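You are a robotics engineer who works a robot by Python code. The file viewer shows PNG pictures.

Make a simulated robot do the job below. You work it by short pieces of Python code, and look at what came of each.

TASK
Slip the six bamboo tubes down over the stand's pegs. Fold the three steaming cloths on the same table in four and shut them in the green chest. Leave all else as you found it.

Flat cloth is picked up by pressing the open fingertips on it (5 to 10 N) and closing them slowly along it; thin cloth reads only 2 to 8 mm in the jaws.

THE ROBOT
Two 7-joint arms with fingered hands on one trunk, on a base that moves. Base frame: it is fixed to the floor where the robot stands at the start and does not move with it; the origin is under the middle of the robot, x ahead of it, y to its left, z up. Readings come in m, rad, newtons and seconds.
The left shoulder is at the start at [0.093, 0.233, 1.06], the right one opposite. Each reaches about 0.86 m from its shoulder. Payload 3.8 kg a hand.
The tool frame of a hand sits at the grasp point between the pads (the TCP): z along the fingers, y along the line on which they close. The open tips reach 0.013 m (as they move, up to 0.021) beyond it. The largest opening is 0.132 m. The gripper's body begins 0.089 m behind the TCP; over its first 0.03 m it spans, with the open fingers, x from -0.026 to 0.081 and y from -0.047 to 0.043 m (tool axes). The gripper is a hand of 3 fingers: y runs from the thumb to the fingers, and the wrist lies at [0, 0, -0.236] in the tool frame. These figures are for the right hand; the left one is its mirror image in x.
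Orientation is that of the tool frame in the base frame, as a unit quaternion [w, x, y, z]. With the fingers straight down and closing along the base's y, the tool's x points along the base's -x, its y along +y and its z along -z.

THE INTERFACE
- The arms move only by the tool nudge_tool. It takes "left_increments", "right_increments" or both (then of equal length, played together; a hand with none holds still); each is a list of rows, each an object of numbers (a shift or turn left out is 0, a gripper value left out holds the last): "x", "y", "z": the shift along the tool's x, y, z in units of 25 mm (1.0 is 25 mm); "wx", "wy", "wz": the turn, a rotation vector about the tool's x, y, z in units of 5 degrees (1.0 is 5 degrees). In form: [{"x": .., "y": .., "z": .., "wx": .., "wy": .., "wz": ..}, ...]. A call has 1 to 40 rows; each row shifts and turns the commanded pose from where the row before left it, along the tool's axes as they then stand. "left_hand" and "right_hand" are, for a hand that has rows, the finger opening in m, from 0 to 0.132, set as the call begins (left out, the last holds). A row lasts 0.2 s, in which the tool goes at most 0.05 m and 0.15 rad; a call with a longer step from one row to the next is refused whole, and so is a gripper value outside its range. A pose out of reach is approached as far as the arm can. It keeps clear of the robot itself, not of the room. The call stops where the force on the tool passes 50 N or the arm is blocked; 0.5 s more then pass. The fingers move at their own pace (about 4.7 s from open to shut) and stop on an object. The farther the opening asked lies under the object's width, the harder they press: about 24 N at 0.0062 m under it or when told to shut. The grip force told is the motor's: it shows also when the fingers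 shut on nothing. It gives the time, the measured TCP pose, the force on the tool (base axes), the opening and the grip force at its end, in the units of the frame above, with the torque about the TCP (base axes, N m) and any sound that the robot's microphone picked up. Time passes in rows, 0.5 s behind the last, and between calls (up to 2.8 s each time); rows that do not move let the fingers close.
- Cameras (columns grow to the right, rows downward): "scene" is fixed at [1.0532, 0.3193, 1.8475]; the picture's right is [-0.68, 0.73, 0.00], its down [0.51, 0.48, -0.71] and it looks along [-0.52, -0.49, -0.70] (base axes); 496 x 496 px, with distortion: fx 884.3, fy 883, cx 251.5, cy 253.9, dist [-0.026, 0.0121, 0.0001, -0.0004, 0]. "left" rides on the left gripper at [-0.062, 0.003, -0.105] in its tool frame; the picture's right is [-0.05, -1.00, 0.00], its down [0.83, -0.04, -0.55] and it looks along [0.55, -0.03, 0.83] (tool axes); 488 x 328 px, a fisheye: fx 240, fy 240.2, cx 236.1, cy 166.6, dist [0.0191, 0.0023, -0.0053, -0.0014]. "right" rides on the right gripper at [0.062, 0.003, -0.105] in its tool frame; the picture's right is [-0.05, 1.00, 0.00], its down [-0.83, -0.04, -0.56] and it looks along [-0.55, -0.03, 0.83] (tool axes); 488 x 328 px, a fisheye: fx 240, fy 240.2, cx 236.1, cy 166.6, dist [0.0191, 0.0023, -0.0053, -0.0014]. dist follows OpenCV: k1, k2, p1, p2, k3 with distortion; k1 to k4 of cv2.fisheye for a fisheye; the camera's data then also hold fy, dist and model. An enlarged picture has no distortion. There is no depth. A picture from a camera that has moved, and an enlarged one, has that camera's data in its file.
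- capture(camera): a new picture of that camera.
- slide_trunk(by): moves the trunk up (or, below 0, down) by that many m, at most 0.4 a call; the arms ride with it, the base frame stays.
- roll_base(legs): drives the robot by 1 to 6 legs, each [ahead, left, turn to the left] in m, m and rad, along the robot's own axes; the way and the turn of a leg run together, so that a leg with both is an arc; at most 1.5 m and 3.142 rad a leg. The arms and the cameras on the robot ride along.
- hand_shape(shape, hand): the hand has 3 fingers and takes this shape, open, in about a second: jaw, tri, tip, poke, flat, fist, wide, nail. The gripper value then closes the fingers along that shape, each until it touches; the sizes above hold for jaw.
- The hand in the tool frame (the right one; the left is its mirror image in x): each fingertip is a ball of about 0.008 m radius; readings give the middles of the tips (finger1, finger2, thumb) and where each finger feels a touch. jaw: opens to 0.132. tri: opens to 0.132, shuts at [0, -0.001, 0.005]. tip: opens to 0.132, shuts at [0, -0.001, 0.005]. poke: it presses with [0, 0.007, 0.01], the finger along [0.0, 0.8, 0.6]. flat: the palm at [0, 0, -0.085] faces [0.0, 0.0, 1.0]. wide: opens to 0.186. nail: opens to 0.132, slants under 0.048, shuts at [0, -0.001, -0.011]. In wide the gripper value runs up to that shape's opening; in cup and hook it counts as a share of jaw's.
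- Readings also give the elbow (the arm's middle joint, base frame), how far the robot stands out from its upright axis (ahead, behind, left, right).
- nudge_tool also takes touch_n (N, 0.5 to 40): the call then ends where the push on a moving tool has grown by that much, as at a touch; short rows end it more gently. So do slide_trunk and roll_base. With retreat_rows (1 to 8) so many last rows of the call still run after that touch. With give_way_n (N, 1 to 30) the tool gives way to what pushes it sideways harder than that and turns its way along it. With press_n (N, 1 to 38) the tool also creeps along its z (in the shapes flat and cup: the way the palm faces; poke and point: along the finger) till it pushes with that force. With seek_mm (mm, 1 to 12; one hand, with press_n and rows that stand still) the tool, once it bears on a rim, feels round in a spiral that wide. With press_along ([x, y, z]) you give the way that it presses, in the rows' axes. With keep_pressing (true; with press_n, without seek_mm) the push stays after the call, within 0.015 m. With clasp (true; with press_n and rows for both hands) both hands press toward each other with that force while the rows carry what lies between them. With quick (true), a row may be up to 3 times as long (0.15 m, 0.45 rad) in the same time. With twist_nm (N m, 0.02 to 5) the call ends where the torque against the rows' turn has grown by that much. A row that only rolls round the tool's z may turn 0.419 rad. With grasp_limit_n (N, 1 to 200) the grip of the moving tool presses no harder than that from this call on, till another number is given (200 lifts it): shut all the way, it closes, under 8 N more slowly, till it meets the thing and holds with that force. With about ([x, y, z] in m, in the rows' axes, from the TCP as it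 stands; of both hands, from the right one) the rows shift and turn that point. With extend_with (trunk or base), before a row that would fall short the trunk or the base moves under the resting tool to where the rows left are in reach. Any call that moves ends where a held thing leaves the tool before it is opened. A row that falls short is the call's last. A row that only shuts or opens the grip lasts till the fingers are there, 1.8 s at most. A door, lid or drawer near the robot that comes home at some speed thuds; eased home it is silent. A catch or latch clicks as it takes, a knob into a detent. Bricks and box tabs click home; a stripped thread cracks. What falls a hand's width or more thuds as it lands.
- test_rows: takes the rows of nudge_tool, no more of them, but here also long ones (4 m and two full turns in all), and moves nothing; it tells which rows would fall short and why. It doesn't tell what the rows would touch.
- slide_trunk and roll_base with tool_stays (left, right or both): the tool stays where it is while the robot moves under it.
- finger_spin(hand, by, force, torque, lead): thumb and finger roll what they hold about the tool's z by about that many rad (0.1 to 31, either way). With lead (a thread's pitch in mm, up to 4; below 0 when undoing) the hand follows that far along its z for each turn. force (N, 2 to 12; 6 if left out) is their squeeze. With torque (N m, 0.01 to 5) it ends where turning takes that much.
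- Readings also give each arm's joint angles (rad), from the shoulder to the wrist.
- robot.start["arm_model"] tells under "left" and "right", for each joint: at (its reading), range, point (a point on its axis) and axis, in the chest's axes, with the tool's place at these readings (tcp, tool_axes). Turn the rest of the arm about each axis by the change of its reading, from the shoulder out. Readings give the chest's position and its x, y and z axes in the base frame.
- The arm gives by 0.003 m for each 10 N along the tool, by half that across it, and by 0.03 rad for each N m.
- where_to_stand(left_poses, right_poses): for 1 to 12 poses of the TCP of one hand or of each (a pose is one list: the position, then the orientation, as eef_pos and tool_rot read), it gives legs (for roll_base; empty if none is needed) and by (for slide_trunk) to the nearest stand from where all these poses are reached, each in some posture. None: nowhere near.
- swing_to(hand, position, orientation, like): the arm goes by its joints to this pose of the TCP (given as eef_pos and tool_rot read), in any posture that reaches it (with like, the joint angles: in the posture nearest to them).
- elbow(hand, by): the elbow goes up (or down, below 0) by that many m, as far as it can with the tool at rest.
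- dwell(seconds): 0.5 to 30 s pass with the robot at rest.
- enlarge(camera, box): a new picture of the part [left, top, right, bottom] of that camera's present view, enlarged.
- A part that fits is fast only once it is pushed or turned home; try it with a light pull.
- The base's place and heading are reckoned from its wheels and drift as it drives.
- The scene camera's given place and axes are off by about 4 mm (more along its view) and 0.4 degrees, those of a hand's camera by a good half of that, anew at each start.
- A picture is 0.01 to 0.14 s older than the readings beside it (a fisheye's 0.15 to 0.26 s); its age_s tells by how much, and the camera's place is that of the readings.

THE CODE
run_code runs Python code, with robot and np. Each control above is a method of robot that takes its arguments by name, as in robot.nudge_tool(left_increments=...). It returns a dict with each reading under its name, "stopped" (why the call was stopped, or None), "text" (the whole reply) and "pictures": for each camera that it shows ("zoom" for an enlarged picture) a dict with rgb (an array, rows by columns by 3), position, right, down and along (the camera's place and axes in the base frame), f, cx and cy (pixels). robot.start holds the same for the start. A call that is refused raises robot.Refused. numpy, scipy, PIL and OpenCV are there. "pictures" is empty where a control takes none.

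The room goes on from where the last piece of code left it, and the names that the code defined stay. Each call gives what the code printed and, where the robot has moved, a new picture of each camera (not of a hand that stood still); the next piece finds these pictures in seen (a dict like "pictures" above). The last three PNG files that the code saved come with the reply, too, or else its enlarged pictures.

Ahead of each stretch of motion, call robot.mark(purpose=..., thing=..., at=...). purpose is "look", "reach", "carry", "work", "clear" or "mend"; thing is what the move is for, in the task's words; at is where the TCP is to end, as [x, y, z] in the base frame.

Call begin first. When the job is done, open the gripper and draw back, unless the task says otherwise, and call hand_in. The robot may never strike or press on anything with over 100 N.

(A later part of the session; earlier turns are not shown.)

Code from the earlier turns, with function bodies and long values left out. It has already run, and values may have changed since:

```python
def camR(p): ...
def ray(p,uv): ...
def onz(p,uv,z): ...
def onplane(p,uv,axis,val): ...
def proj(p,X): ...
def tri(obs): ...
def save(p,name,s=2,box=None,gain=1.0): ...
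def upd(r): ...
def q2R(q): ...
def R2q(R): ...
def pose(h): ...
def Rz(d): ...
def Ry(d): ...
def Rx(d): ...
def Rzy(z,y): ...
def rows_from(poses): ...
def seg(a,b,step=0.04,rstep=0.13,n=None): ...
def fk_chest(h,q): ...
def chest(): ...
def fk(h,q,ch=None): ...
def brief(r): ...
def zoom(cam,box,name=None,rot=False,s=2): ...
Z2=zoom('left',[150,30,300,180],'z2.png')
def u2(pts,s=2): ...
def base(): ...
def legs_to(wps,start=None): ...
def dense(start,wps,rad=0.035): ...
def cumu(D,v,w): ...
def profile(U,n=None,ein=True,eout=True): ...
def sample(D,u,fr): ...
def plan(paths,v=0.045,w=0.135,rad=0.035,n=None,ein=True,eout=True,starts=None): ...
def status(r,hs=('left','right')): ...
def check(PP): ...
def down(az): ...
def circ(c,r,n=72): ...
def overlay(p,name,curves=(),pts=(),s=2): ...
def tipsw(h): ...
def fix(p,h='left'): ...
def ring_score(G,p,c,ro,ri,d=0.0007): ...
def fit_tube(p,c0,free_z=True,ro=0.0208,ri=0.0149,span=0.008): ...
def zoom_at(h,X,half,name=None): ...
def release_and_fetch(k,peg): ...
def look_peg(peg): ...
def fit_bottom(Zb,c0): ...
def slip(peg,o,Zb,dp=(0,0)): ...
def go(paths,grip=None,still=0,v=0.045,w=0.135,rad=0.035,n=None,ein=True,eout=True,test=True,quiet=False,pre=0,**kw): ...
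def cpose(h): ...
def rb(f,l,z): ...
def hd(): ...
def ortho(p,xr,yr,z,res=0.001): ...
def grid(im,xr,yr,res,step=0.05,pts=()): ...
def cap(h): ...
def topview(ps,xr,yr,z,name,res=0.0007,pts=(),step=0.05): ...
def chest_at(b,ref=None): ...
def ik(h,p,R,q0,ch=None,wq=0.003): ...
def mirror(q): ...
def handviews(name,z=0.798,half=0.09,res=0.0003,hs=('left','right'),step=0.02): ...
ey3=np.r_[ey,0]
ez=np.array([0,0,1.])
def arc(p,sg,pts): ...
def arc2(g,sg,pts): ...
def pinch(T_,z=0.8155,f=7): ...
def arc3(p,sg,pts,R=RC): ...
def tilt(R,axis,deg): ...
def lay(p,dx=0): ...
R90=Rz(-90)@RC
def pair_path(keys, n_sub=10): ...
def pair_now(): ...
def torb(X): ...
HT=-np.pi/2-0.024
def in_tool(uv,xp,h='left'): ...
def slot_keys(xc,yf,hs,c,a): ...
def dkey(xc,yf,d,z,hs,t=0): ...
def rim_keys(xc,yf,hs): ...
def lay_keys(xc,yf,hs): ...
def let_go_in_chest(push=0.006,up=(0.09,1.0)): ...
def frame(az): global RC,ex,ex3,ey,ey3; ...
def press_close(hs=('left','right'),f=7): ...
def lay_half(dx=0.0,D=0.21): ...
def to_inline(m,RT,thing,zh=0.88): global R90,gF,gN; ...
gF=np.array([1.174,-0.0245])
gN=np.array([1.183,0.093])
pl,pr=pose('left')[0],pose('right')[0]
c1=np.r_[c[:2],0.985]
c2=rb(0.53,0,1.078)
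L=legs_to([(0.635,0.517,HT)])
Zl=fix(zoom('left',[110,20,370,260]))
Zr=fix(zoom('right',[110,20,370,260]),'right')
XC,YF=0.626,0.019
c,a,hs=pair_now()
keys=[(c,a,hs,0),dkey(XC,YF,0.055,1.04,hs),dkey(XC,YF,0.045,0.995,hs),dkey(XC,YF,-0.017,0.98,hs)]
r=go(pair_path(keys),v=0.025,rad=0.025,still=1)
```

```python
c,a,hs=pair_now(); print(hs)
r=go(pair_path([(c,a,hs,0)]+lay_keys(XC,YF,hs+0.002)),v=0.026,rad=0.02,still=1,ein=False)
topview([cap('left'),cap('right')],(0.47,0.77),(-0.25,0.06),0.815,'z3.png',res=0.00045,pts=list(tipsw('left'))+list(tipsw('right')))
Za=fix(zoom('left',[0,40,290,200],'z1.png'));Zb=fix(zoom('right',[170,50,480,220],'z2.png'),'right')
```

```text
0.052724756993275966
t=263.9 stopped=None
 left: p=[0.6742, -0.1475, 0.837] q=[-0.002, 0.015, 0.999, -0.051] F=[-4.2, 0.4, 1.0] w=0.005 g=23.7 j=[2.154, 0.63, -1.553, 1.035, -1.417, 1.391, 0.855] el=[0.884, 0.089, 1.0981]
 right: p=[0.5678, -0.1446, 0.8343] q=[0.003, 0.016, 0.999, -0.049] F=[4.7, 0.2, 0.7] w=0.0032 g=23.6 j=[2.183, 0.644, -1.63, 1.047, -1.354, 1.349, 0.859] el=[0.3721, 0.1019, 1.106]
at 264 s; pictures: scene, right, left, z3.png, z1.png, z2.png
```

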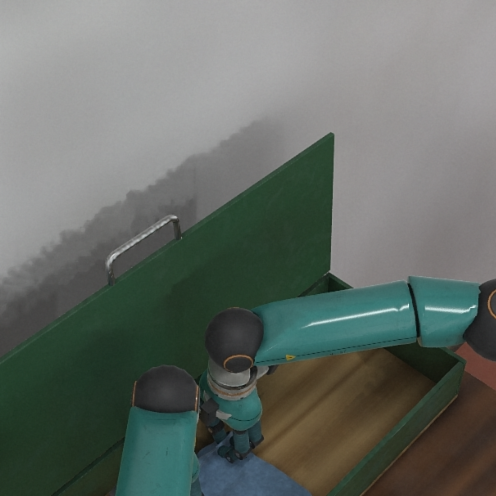

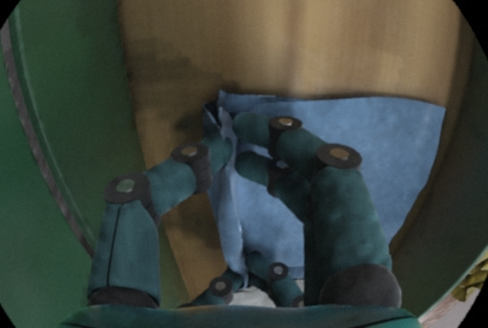

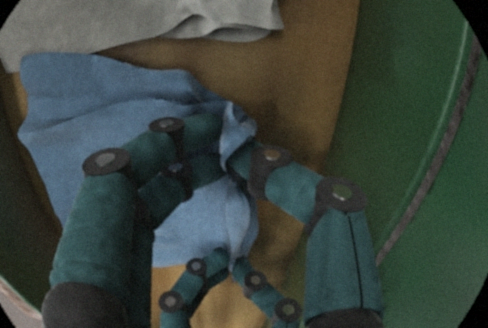

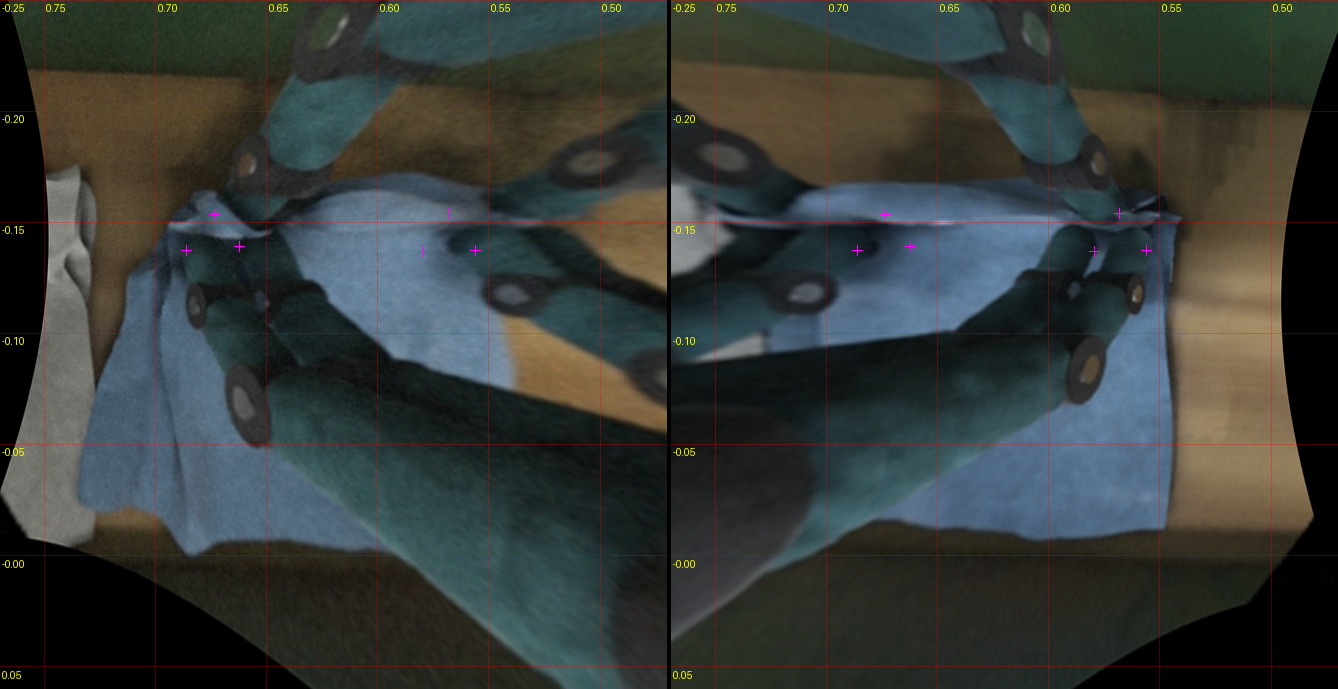

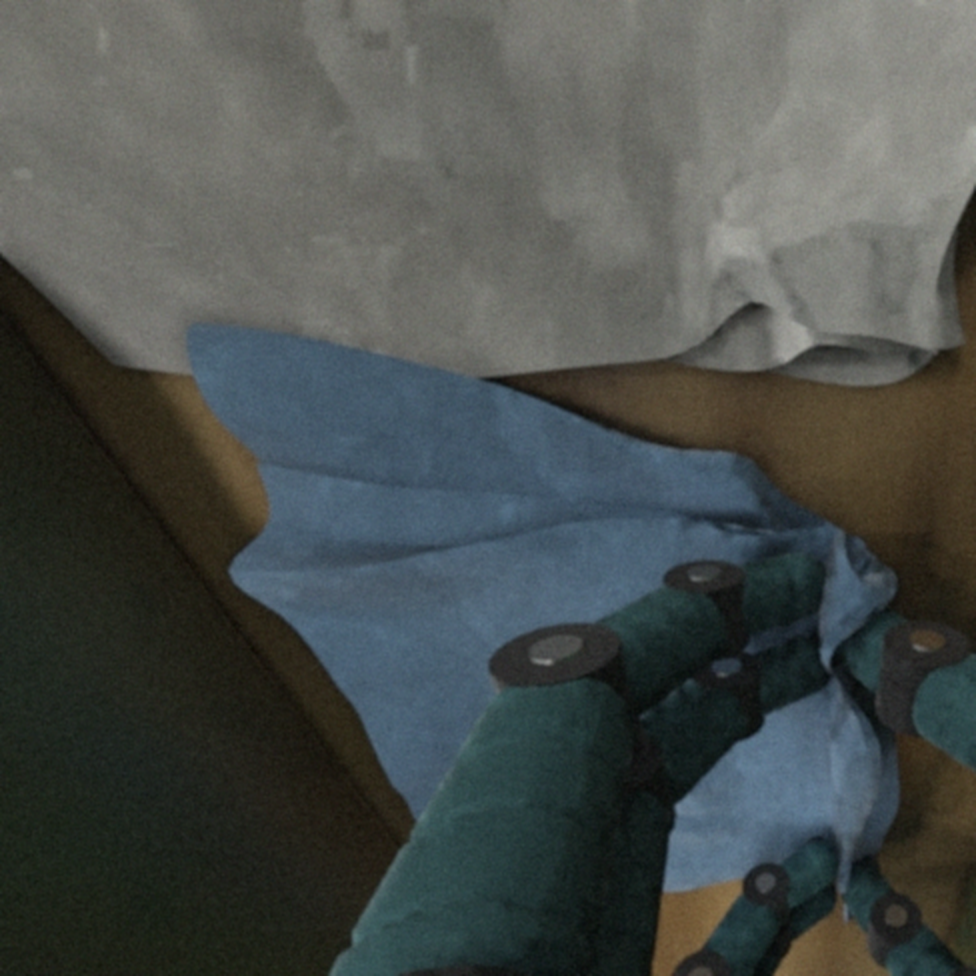

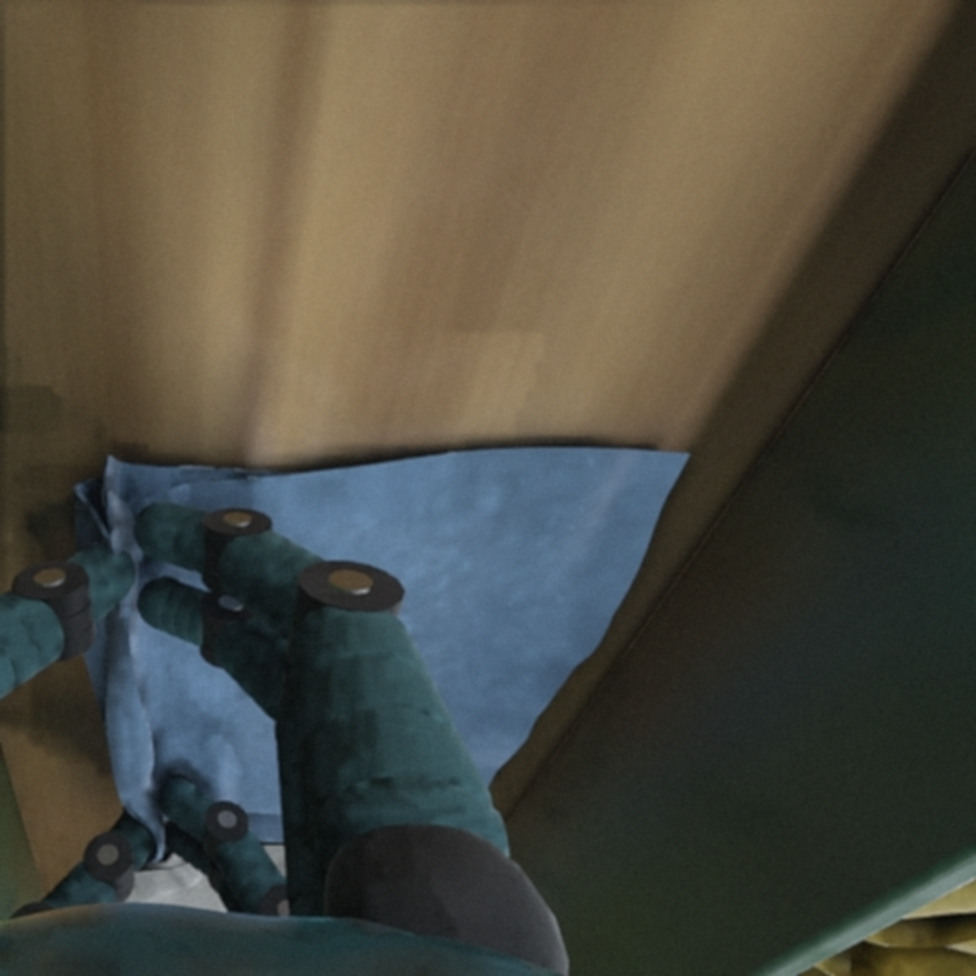

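```python
let_go_in_chest(up=(0.12,1.0))
topview([cap('left'),cap('right')],(0.47,0.95),(-0.25,0.06),0.815,'z3.png',res=0.00065)
Za=fix(zoom('left',[150,30,400,240],'z1.png'));Zb=fix(zoom('right',[90,30,330,240],'z2.png'),'right')
```

```text
t=265.0 stopped=None
 left: p=[0.6754, -0.1542, 0.8371] q=[-0.001, 0.014, 0.999, -0.051] F=[-0.2, 0.1, 0.4] w=0.021 g=0.0 j=[2.152, 0.611, -1.552, 0.988, -1.417, 1.398, 0.827] el=[0.879, 0.0881, 1.0961]
 right: p=[0.5656, -0.1507, 0.8378] q=[-0.004, 0.015, 0.999, -0.051] F=[0.5, -0.4, 0.2] w=0.0241 g=0.0 j=[2.189, 0.627, -1.632, 1.007, -1.356, 1.363, 0.836] el=[0.378, 0.1023, 1.1069]
t=267.2 stopped=None
 left: p=[0.6983, -0.0335, 0.9995] q=[-0.001, 0.014, 1.0, -0.003] F=[0.2, 0.0, 0.2] w=0.0208 g=0.1 j=[2.405, 0.897, -1.45, 1.445, -1.187, 1.677, 1.079] el=[0.95, 0.1249, 1.192]
 right: p=[0.5483, -0.029, 1.0006] q=[-0.001, 0.013, 1.0, -0.003] F=[0.5, -0.7, 0.3] w=0.0232 g=0.1 j=[2.459, 0.915, -1.538, 1.454, -1.136, 1.637, 1.059] el=[0.3079, 0.147, 1.2052]
at 267 s; pictures: scene, right, left, z3.png, z1.png, z2.png
```

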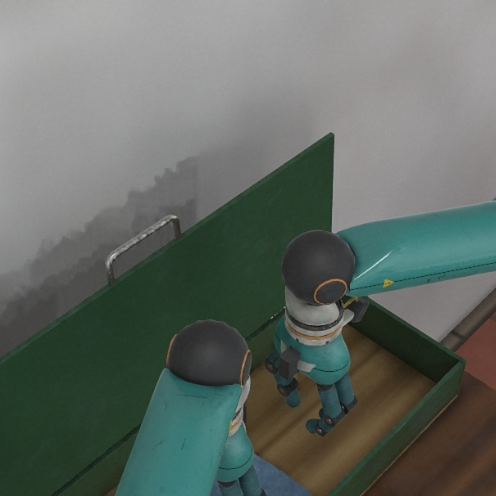

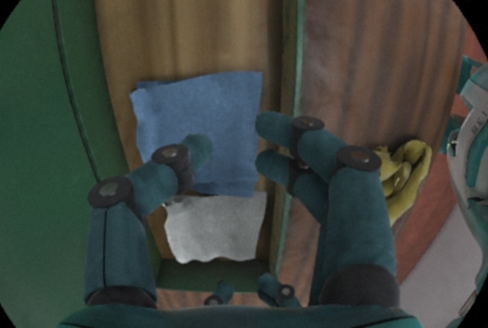

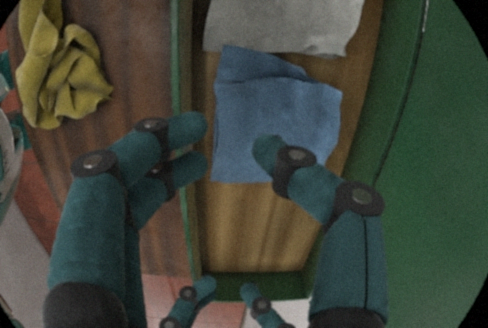

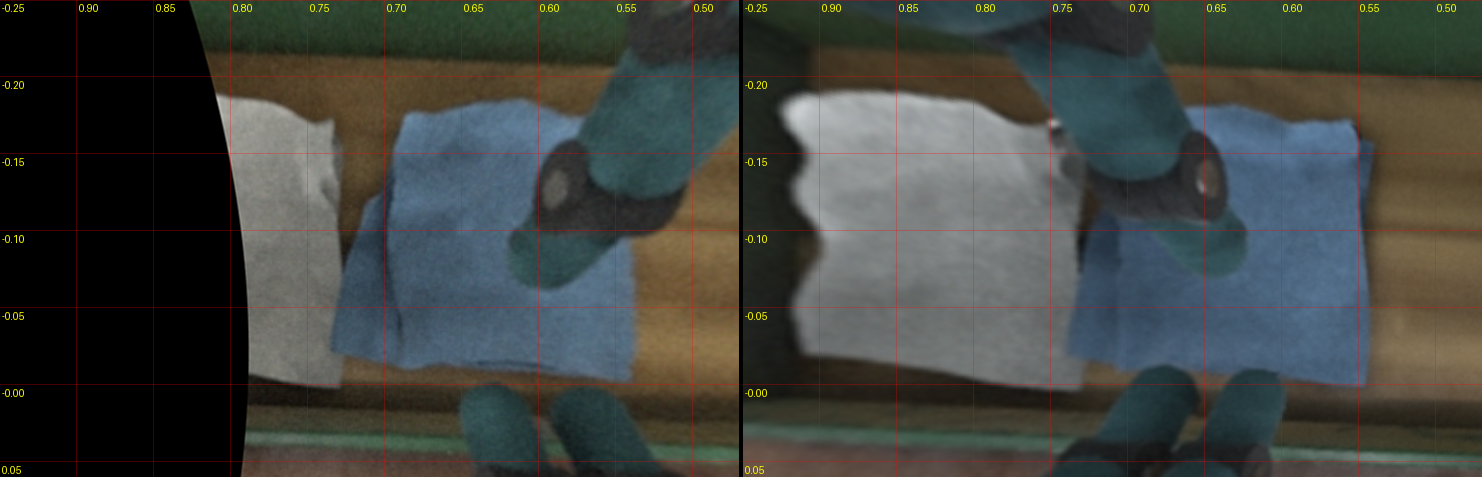

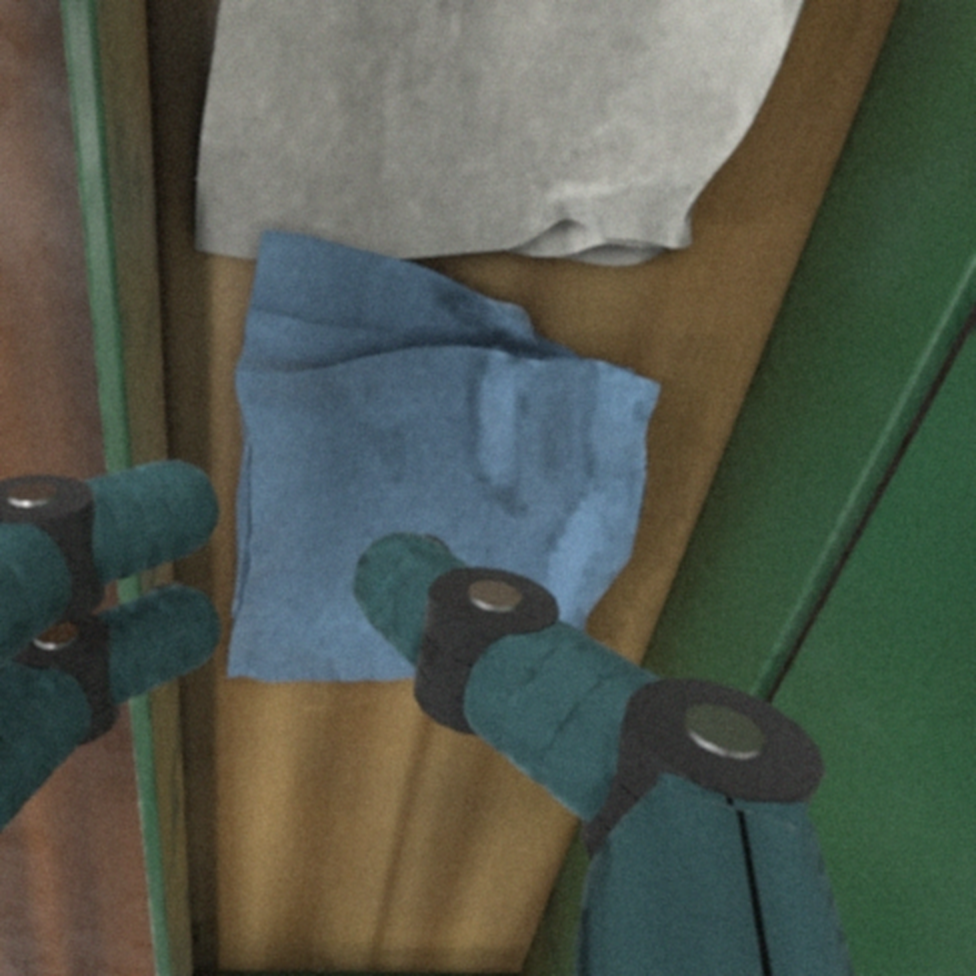

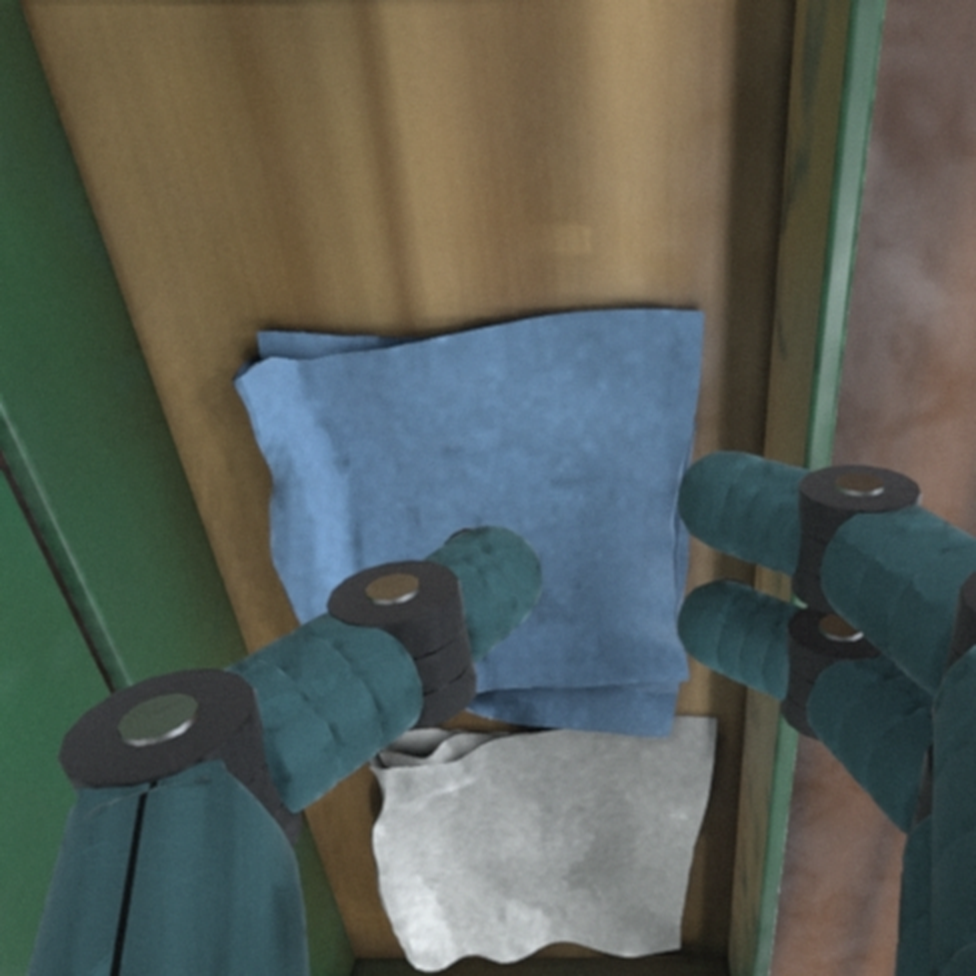

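```python
Ya=fix(zoom('left',[10,0,125,135],'z1.png'))
save(Z2,'z2.png',2)
print(base())
```

```text
[ 0.642   0.5088 -1.593 ]
at 267 s; pictures: z1.png, z2.png
```

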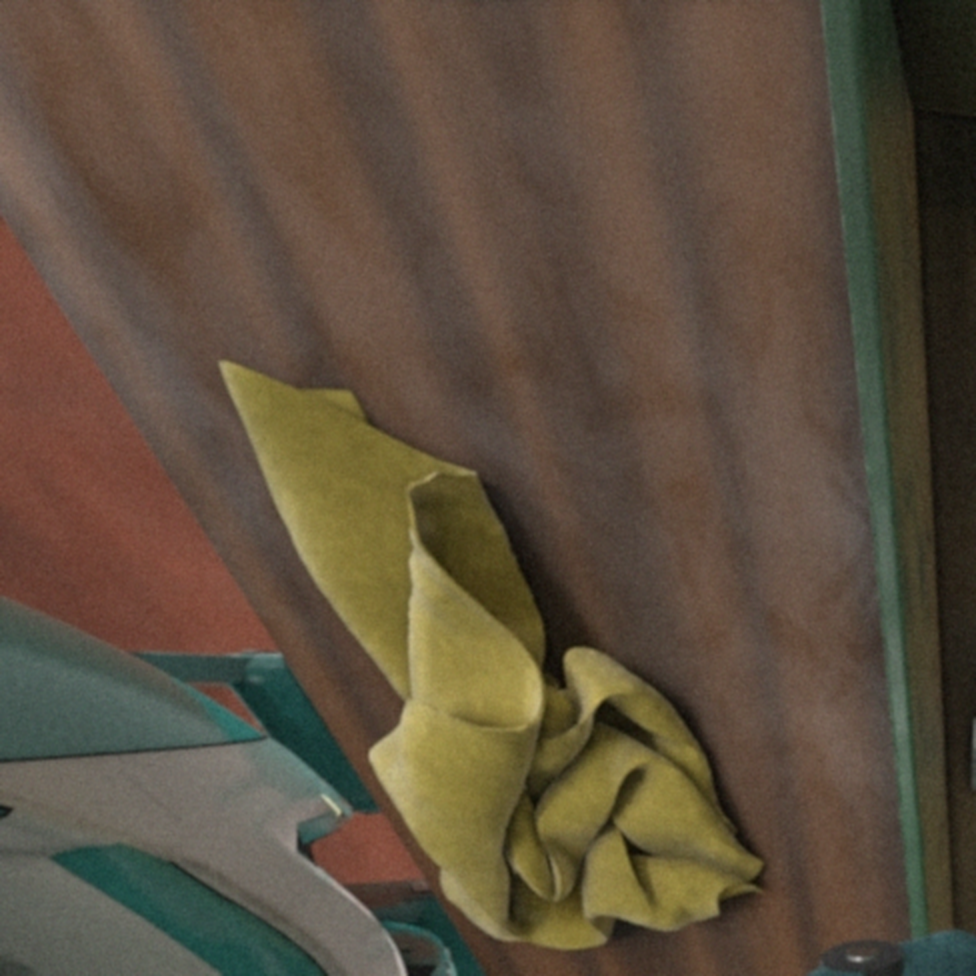

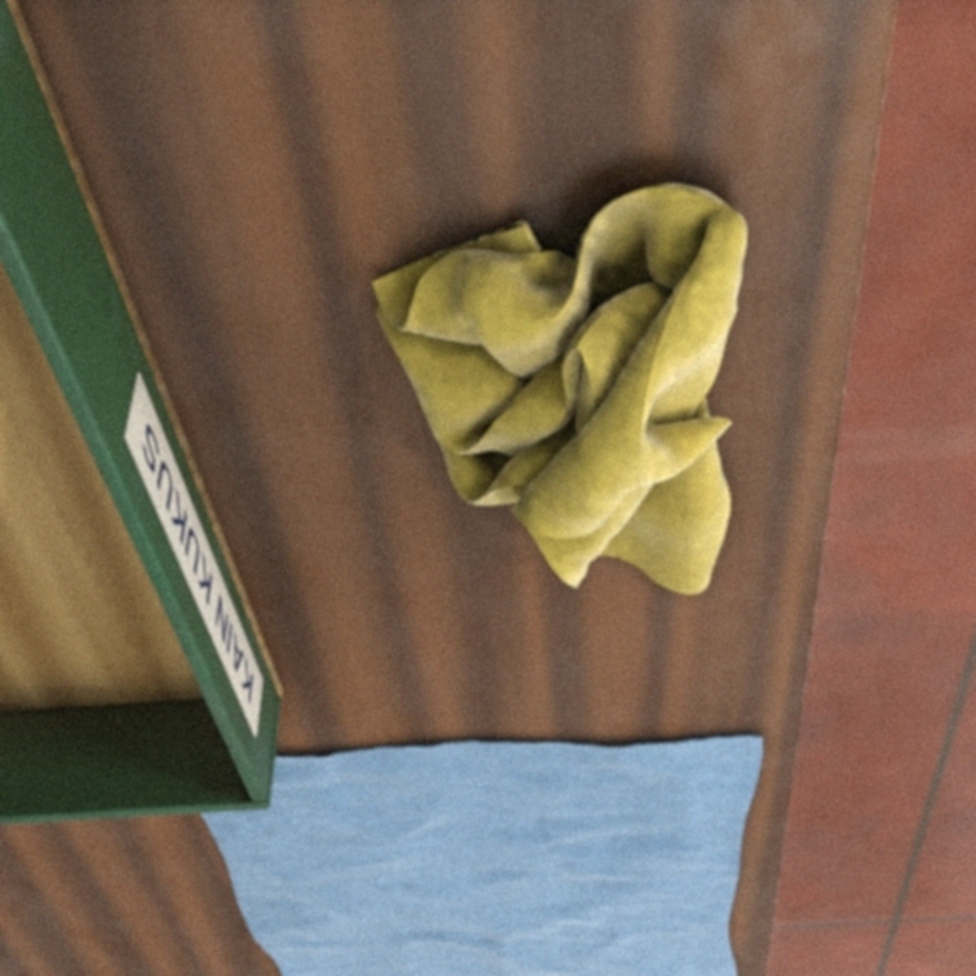

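```python
robot.mark(purpose='reach',thing='yellow steaming cloth',at=[0.85,0.2,0.95])
L=legs_to([(0.765,0.66,HT)]); print(L)
r=upd(robot.roll_base(legs=L)); print(r['stopped'],base())
RC=down(hd()+180)
r=go({'left':[(np.array([0.845,0.205,0.965]),RC)],'right':[(np.array([0.655,0.205,0.965]),RC)]},grip={'left':0.06,'right':0.06},still=2)
YL=zoom_at('left',[0.75,0.2,0.82],90,'z1.png'); YR=zoom_at('right',[0.75,0.2,0.82],90,'z2.png')
topview([YL,YR],(0.60,0.92),(0.06,0.33),0.82,'z3.png',res=0.00045)
```

```text
[[-0.154, 0.1195, -0.0018]]
None [ 0.7638  0.662  -1.598 ]
t=270.7 stopped=None
 left: p=[0.8454, 0.2054, 0.9642] q=[0.0, 0.015, 1.0, 0.0] F=[0.3, 0.0, 0.2] w=0.0589 g=0.0 j=[2.367, 1.08, -1.424, 1.892, -1.171, 1.583, 1.323] el=[1.13, 0.2959, 1.186]
 right: p=[0.6549, 0.2048, 0.9645] q=[0.001, 0.015, 1.0, -0.001] F=[0.5, -0.5, 0.3] w=0.0594 g=0.0 j=[2.433, 1.089, -1.52, 1.878, -1.141, 1.531, 1.288] el=[0.379, 0.3222, 1.2001]
  | left_mean force: [0.28, 0.23, 0.15]
  | right_mean force: [0.46, -0.38, 0.16]
at 271 s; pictures: scene, right, left, z1.png, z2.png, z3.png
```

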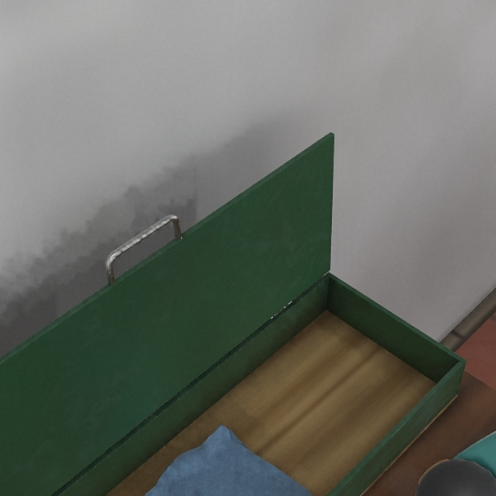

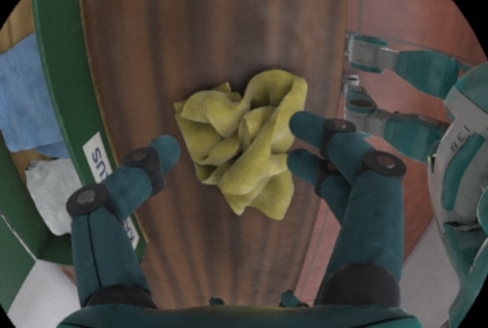

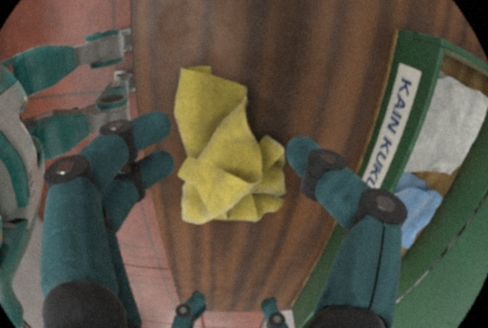

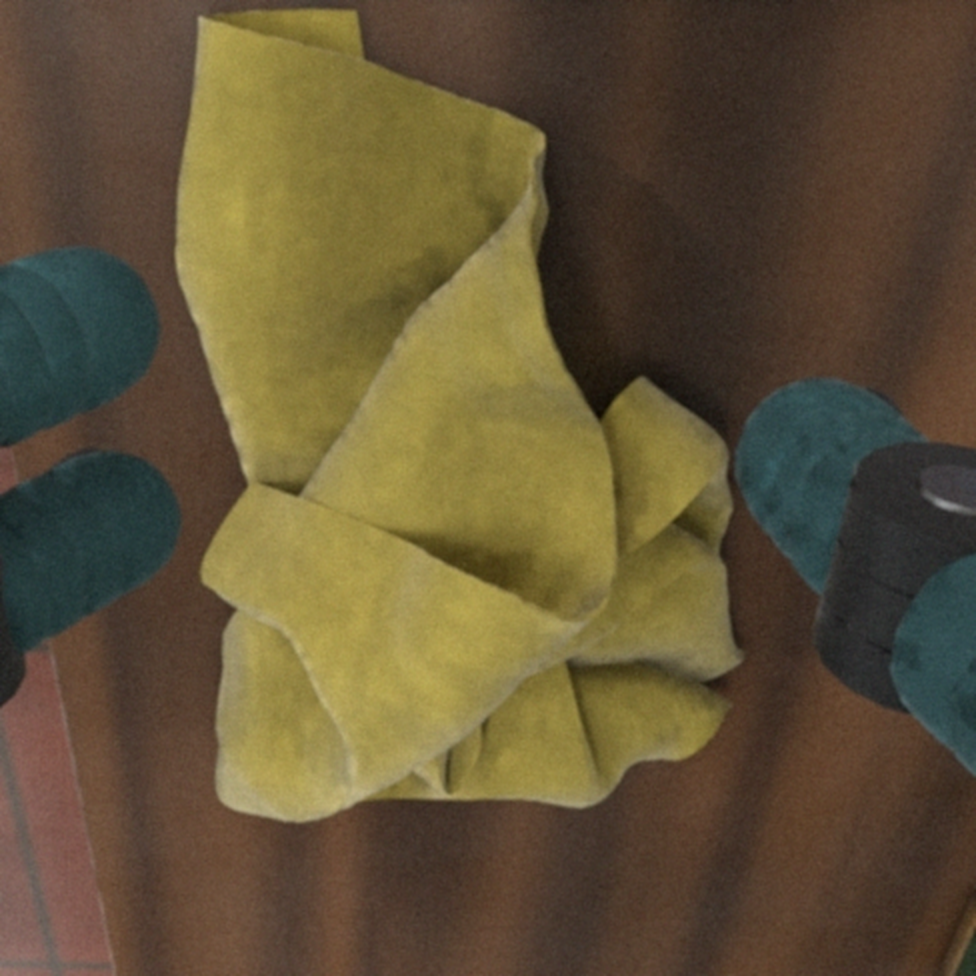

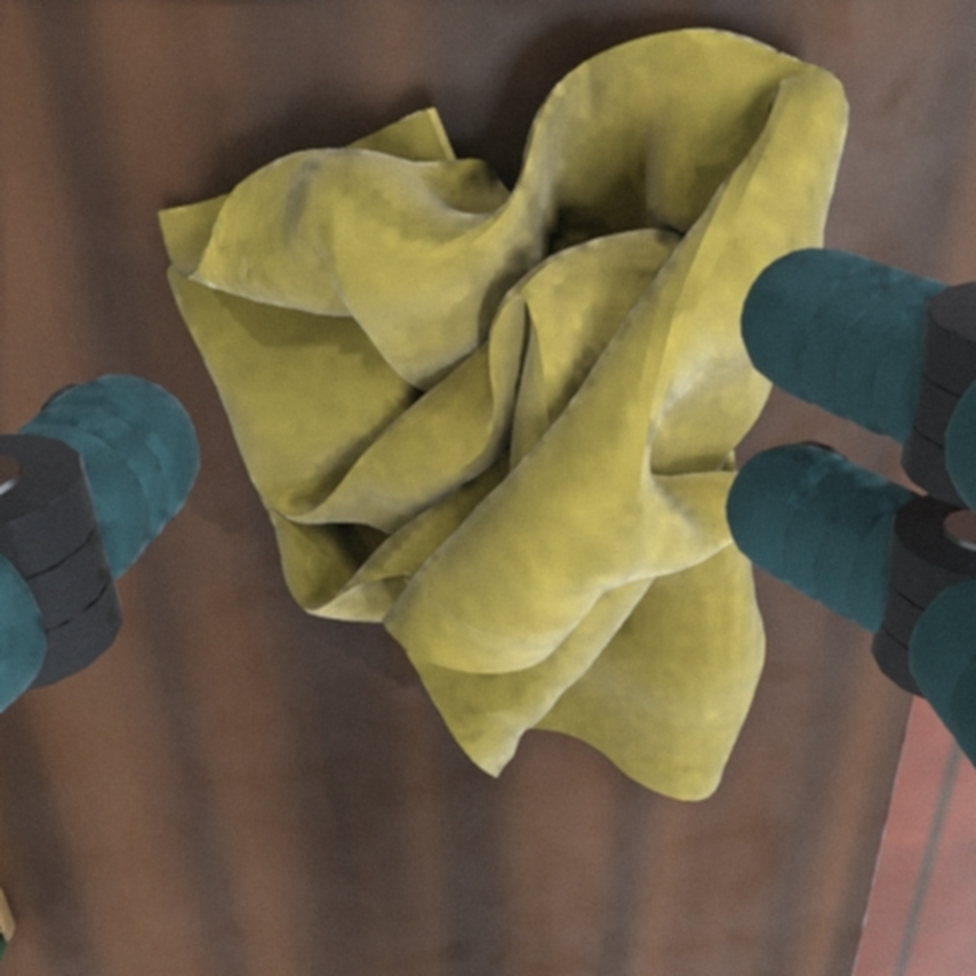

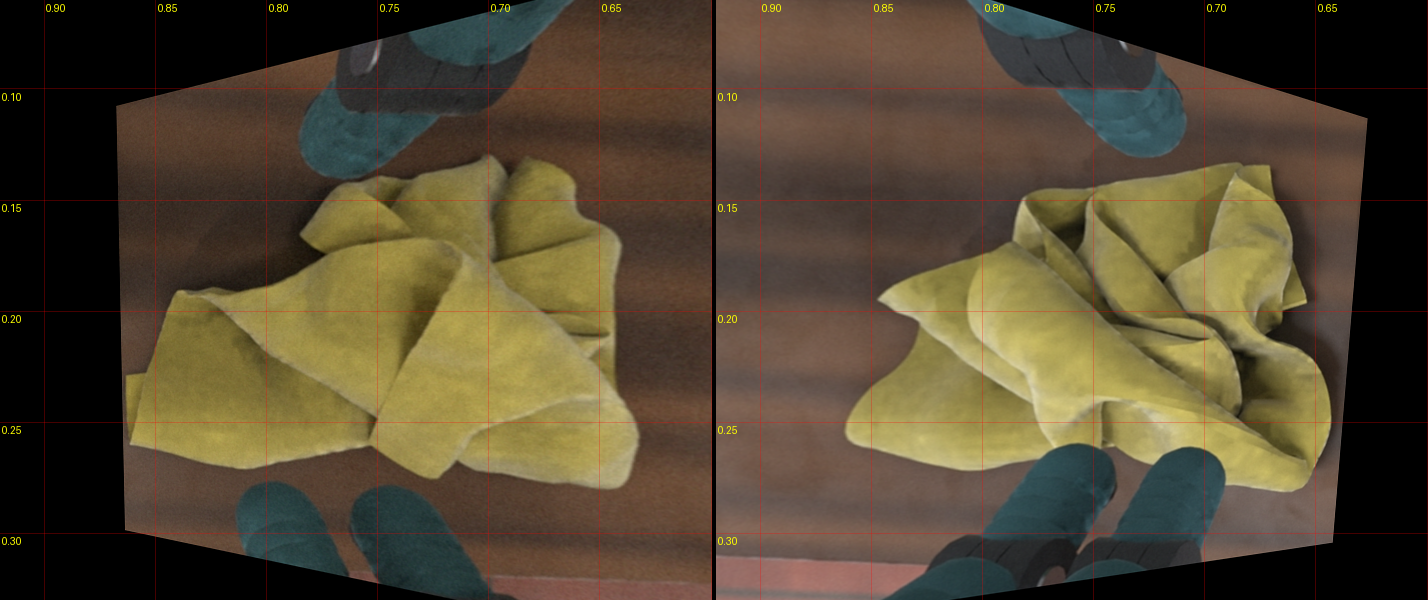

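```python
Y1=zoom_at('right',[0.675,0.165,0.81],38,'z1.png'); Y2=zoom_at('left',[0.745,0.225,0.84],45,'z2.png'); Y3=zoom_at('left',[0.835,0.225,0.81],42,'z3.png')
print(tri([(YL,u2((252,484))),(YR,u2((735,470)))]))
print(tri([(YL,u2((543,135))),(YR,u2((497,776)))]))
print(tri([(YL,u2((730,706))),(YR,u2((187,277)))]))
print(tri([(YL,u2((642,376))),(YR,u2((385,622)))]))
```

```text
(array([0.75  , 0.2614, 0.8142]), [0.0009, 0.0009])
(array([0.8417, 0.1932, 0.8254]), [0.0021, 0.0021])
(array([0.6858, 0.1347, 0.8226]), [0.0032, 0.0032])
(array([0.7861, 0.1673, 0.8213]), [0.002, 0.002])
at 271 s; pictures: z1.png, z2.png, z3.png
```

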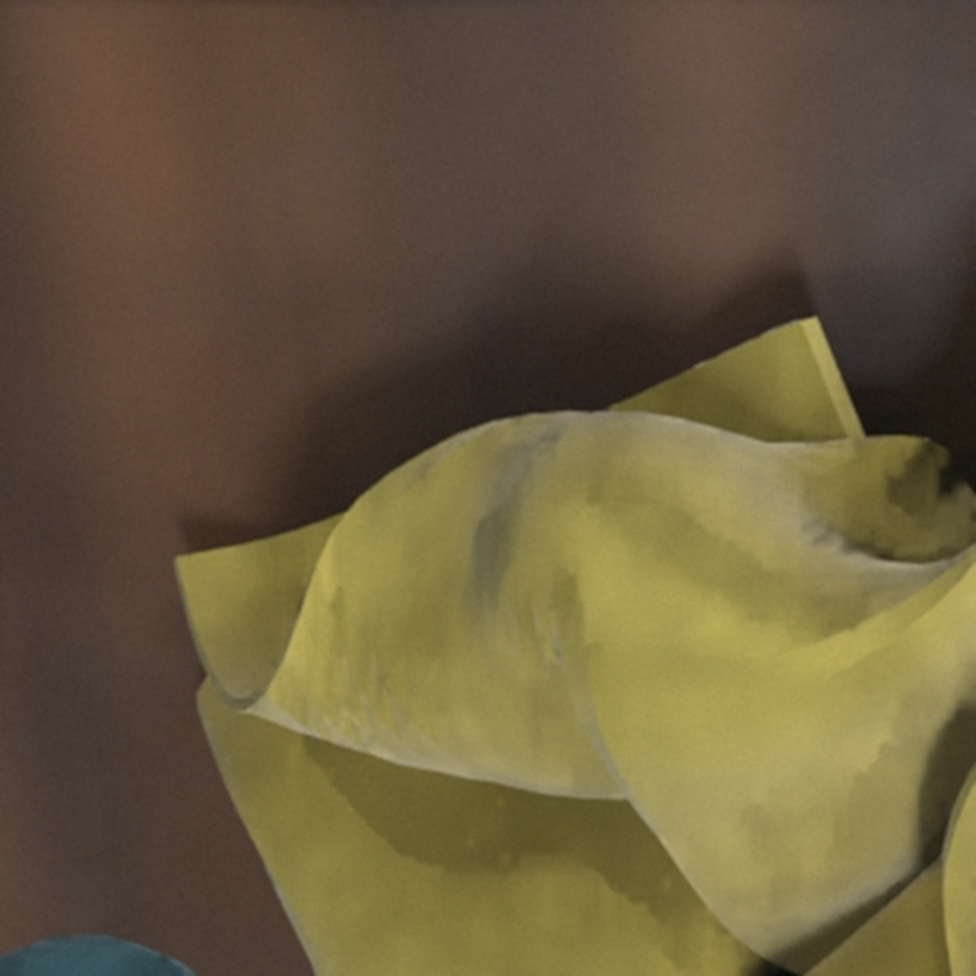

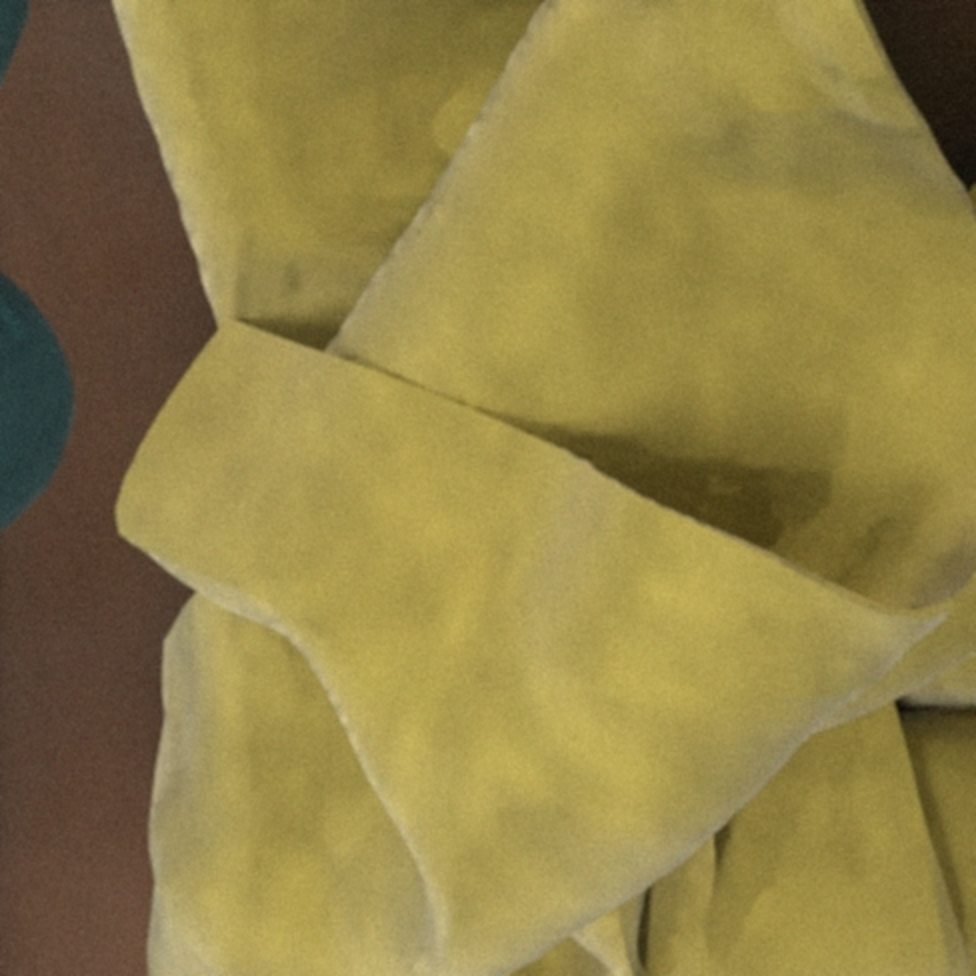

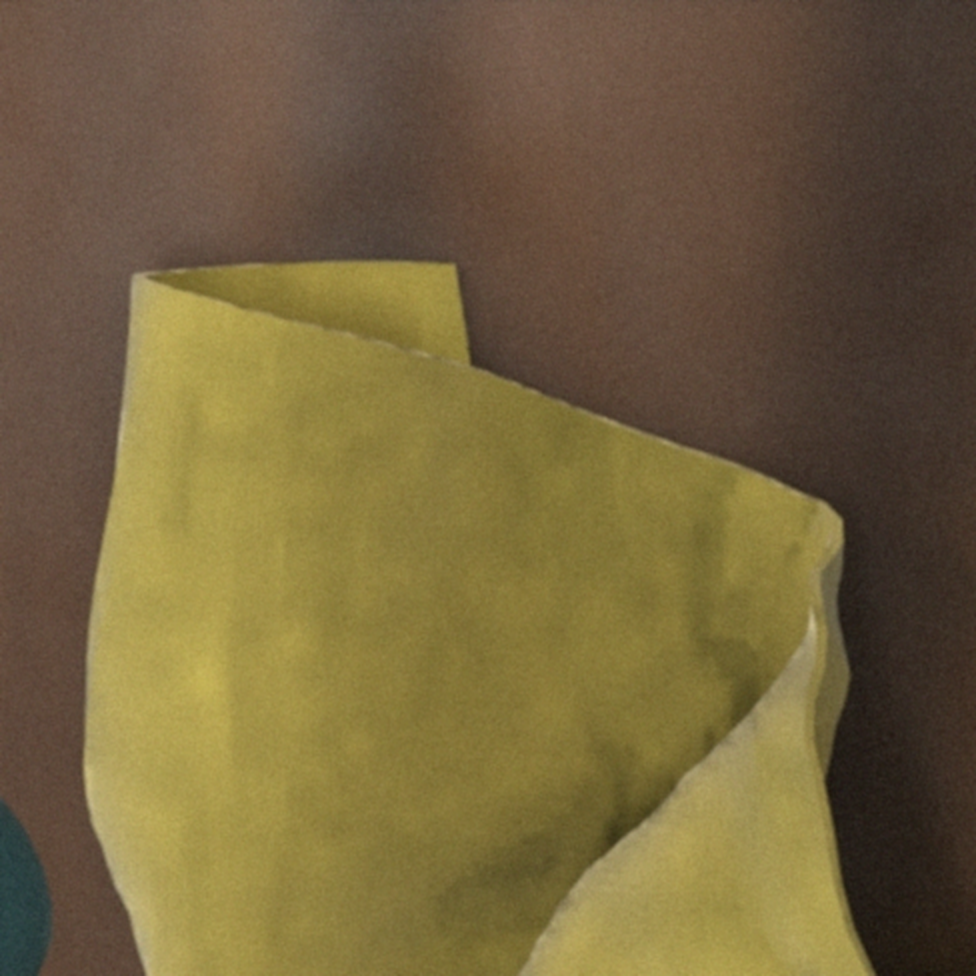

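```python
print('P4',tri([(YL,u2((252,484))),(Ya,u2((408,700)))]))
print('fin',tri([(YL,u2((203,575))),(Ya,u2((370,755)))]))
print('loop',tri([(YL,u2((583,625))),(Ya,u2((535,728)))]),tri([(YL,u2((583,625))),(YR,u2((520,668)))]))
print('P1',tri([(YL,u2((357,10))),(Ya,u2((352,391)))]),'fold',tri([(YL,u2((200,17))),(Ya,u2((220,361)))]))
print('tip',tri([(YL,u2((543,135))),(Ya,u2((476,472)))]))
print('lobe',tri([(YL,u2((232,615))),(Ya,u2((440,868)))]))
Y4=zoom_at('right',[0.745,0.25,0.825],32,'z1.png')
save(Ya,'z2.png',6,(160,310,320,470))
save(Z2,'z3.png',6,(270,150,400,280))
```

```text
P4 (array([0.76  , 0.2566, 0.8282]), [0.0012, 0.0012])
fin (array([0.7408, 0.269 , 0.8433]), [0.0016, 0.0016])
loop (array([0.7495, 0.1773, 0.8633]), [0.0041, 0.0041]) (array([0.7574, 0.1935, 0.879 ]), [0.0124, 0.0124])
P1 (array([0.8598, 0.2307, 0.8063]), [0.0015, 0.0015]) fold (array([0.8607, 0.2602, 0.8201]), [0.0011, 0.0011])
tip (array([0.8375, 0.1911, 0.8137]), [0.0011, 0.0011])
lobe (array([0.6984, 0.2754, 0.8258]), [0.0158, 0.0158])
at 271 s; pictures: z1.png, z2.png, z3.png
```

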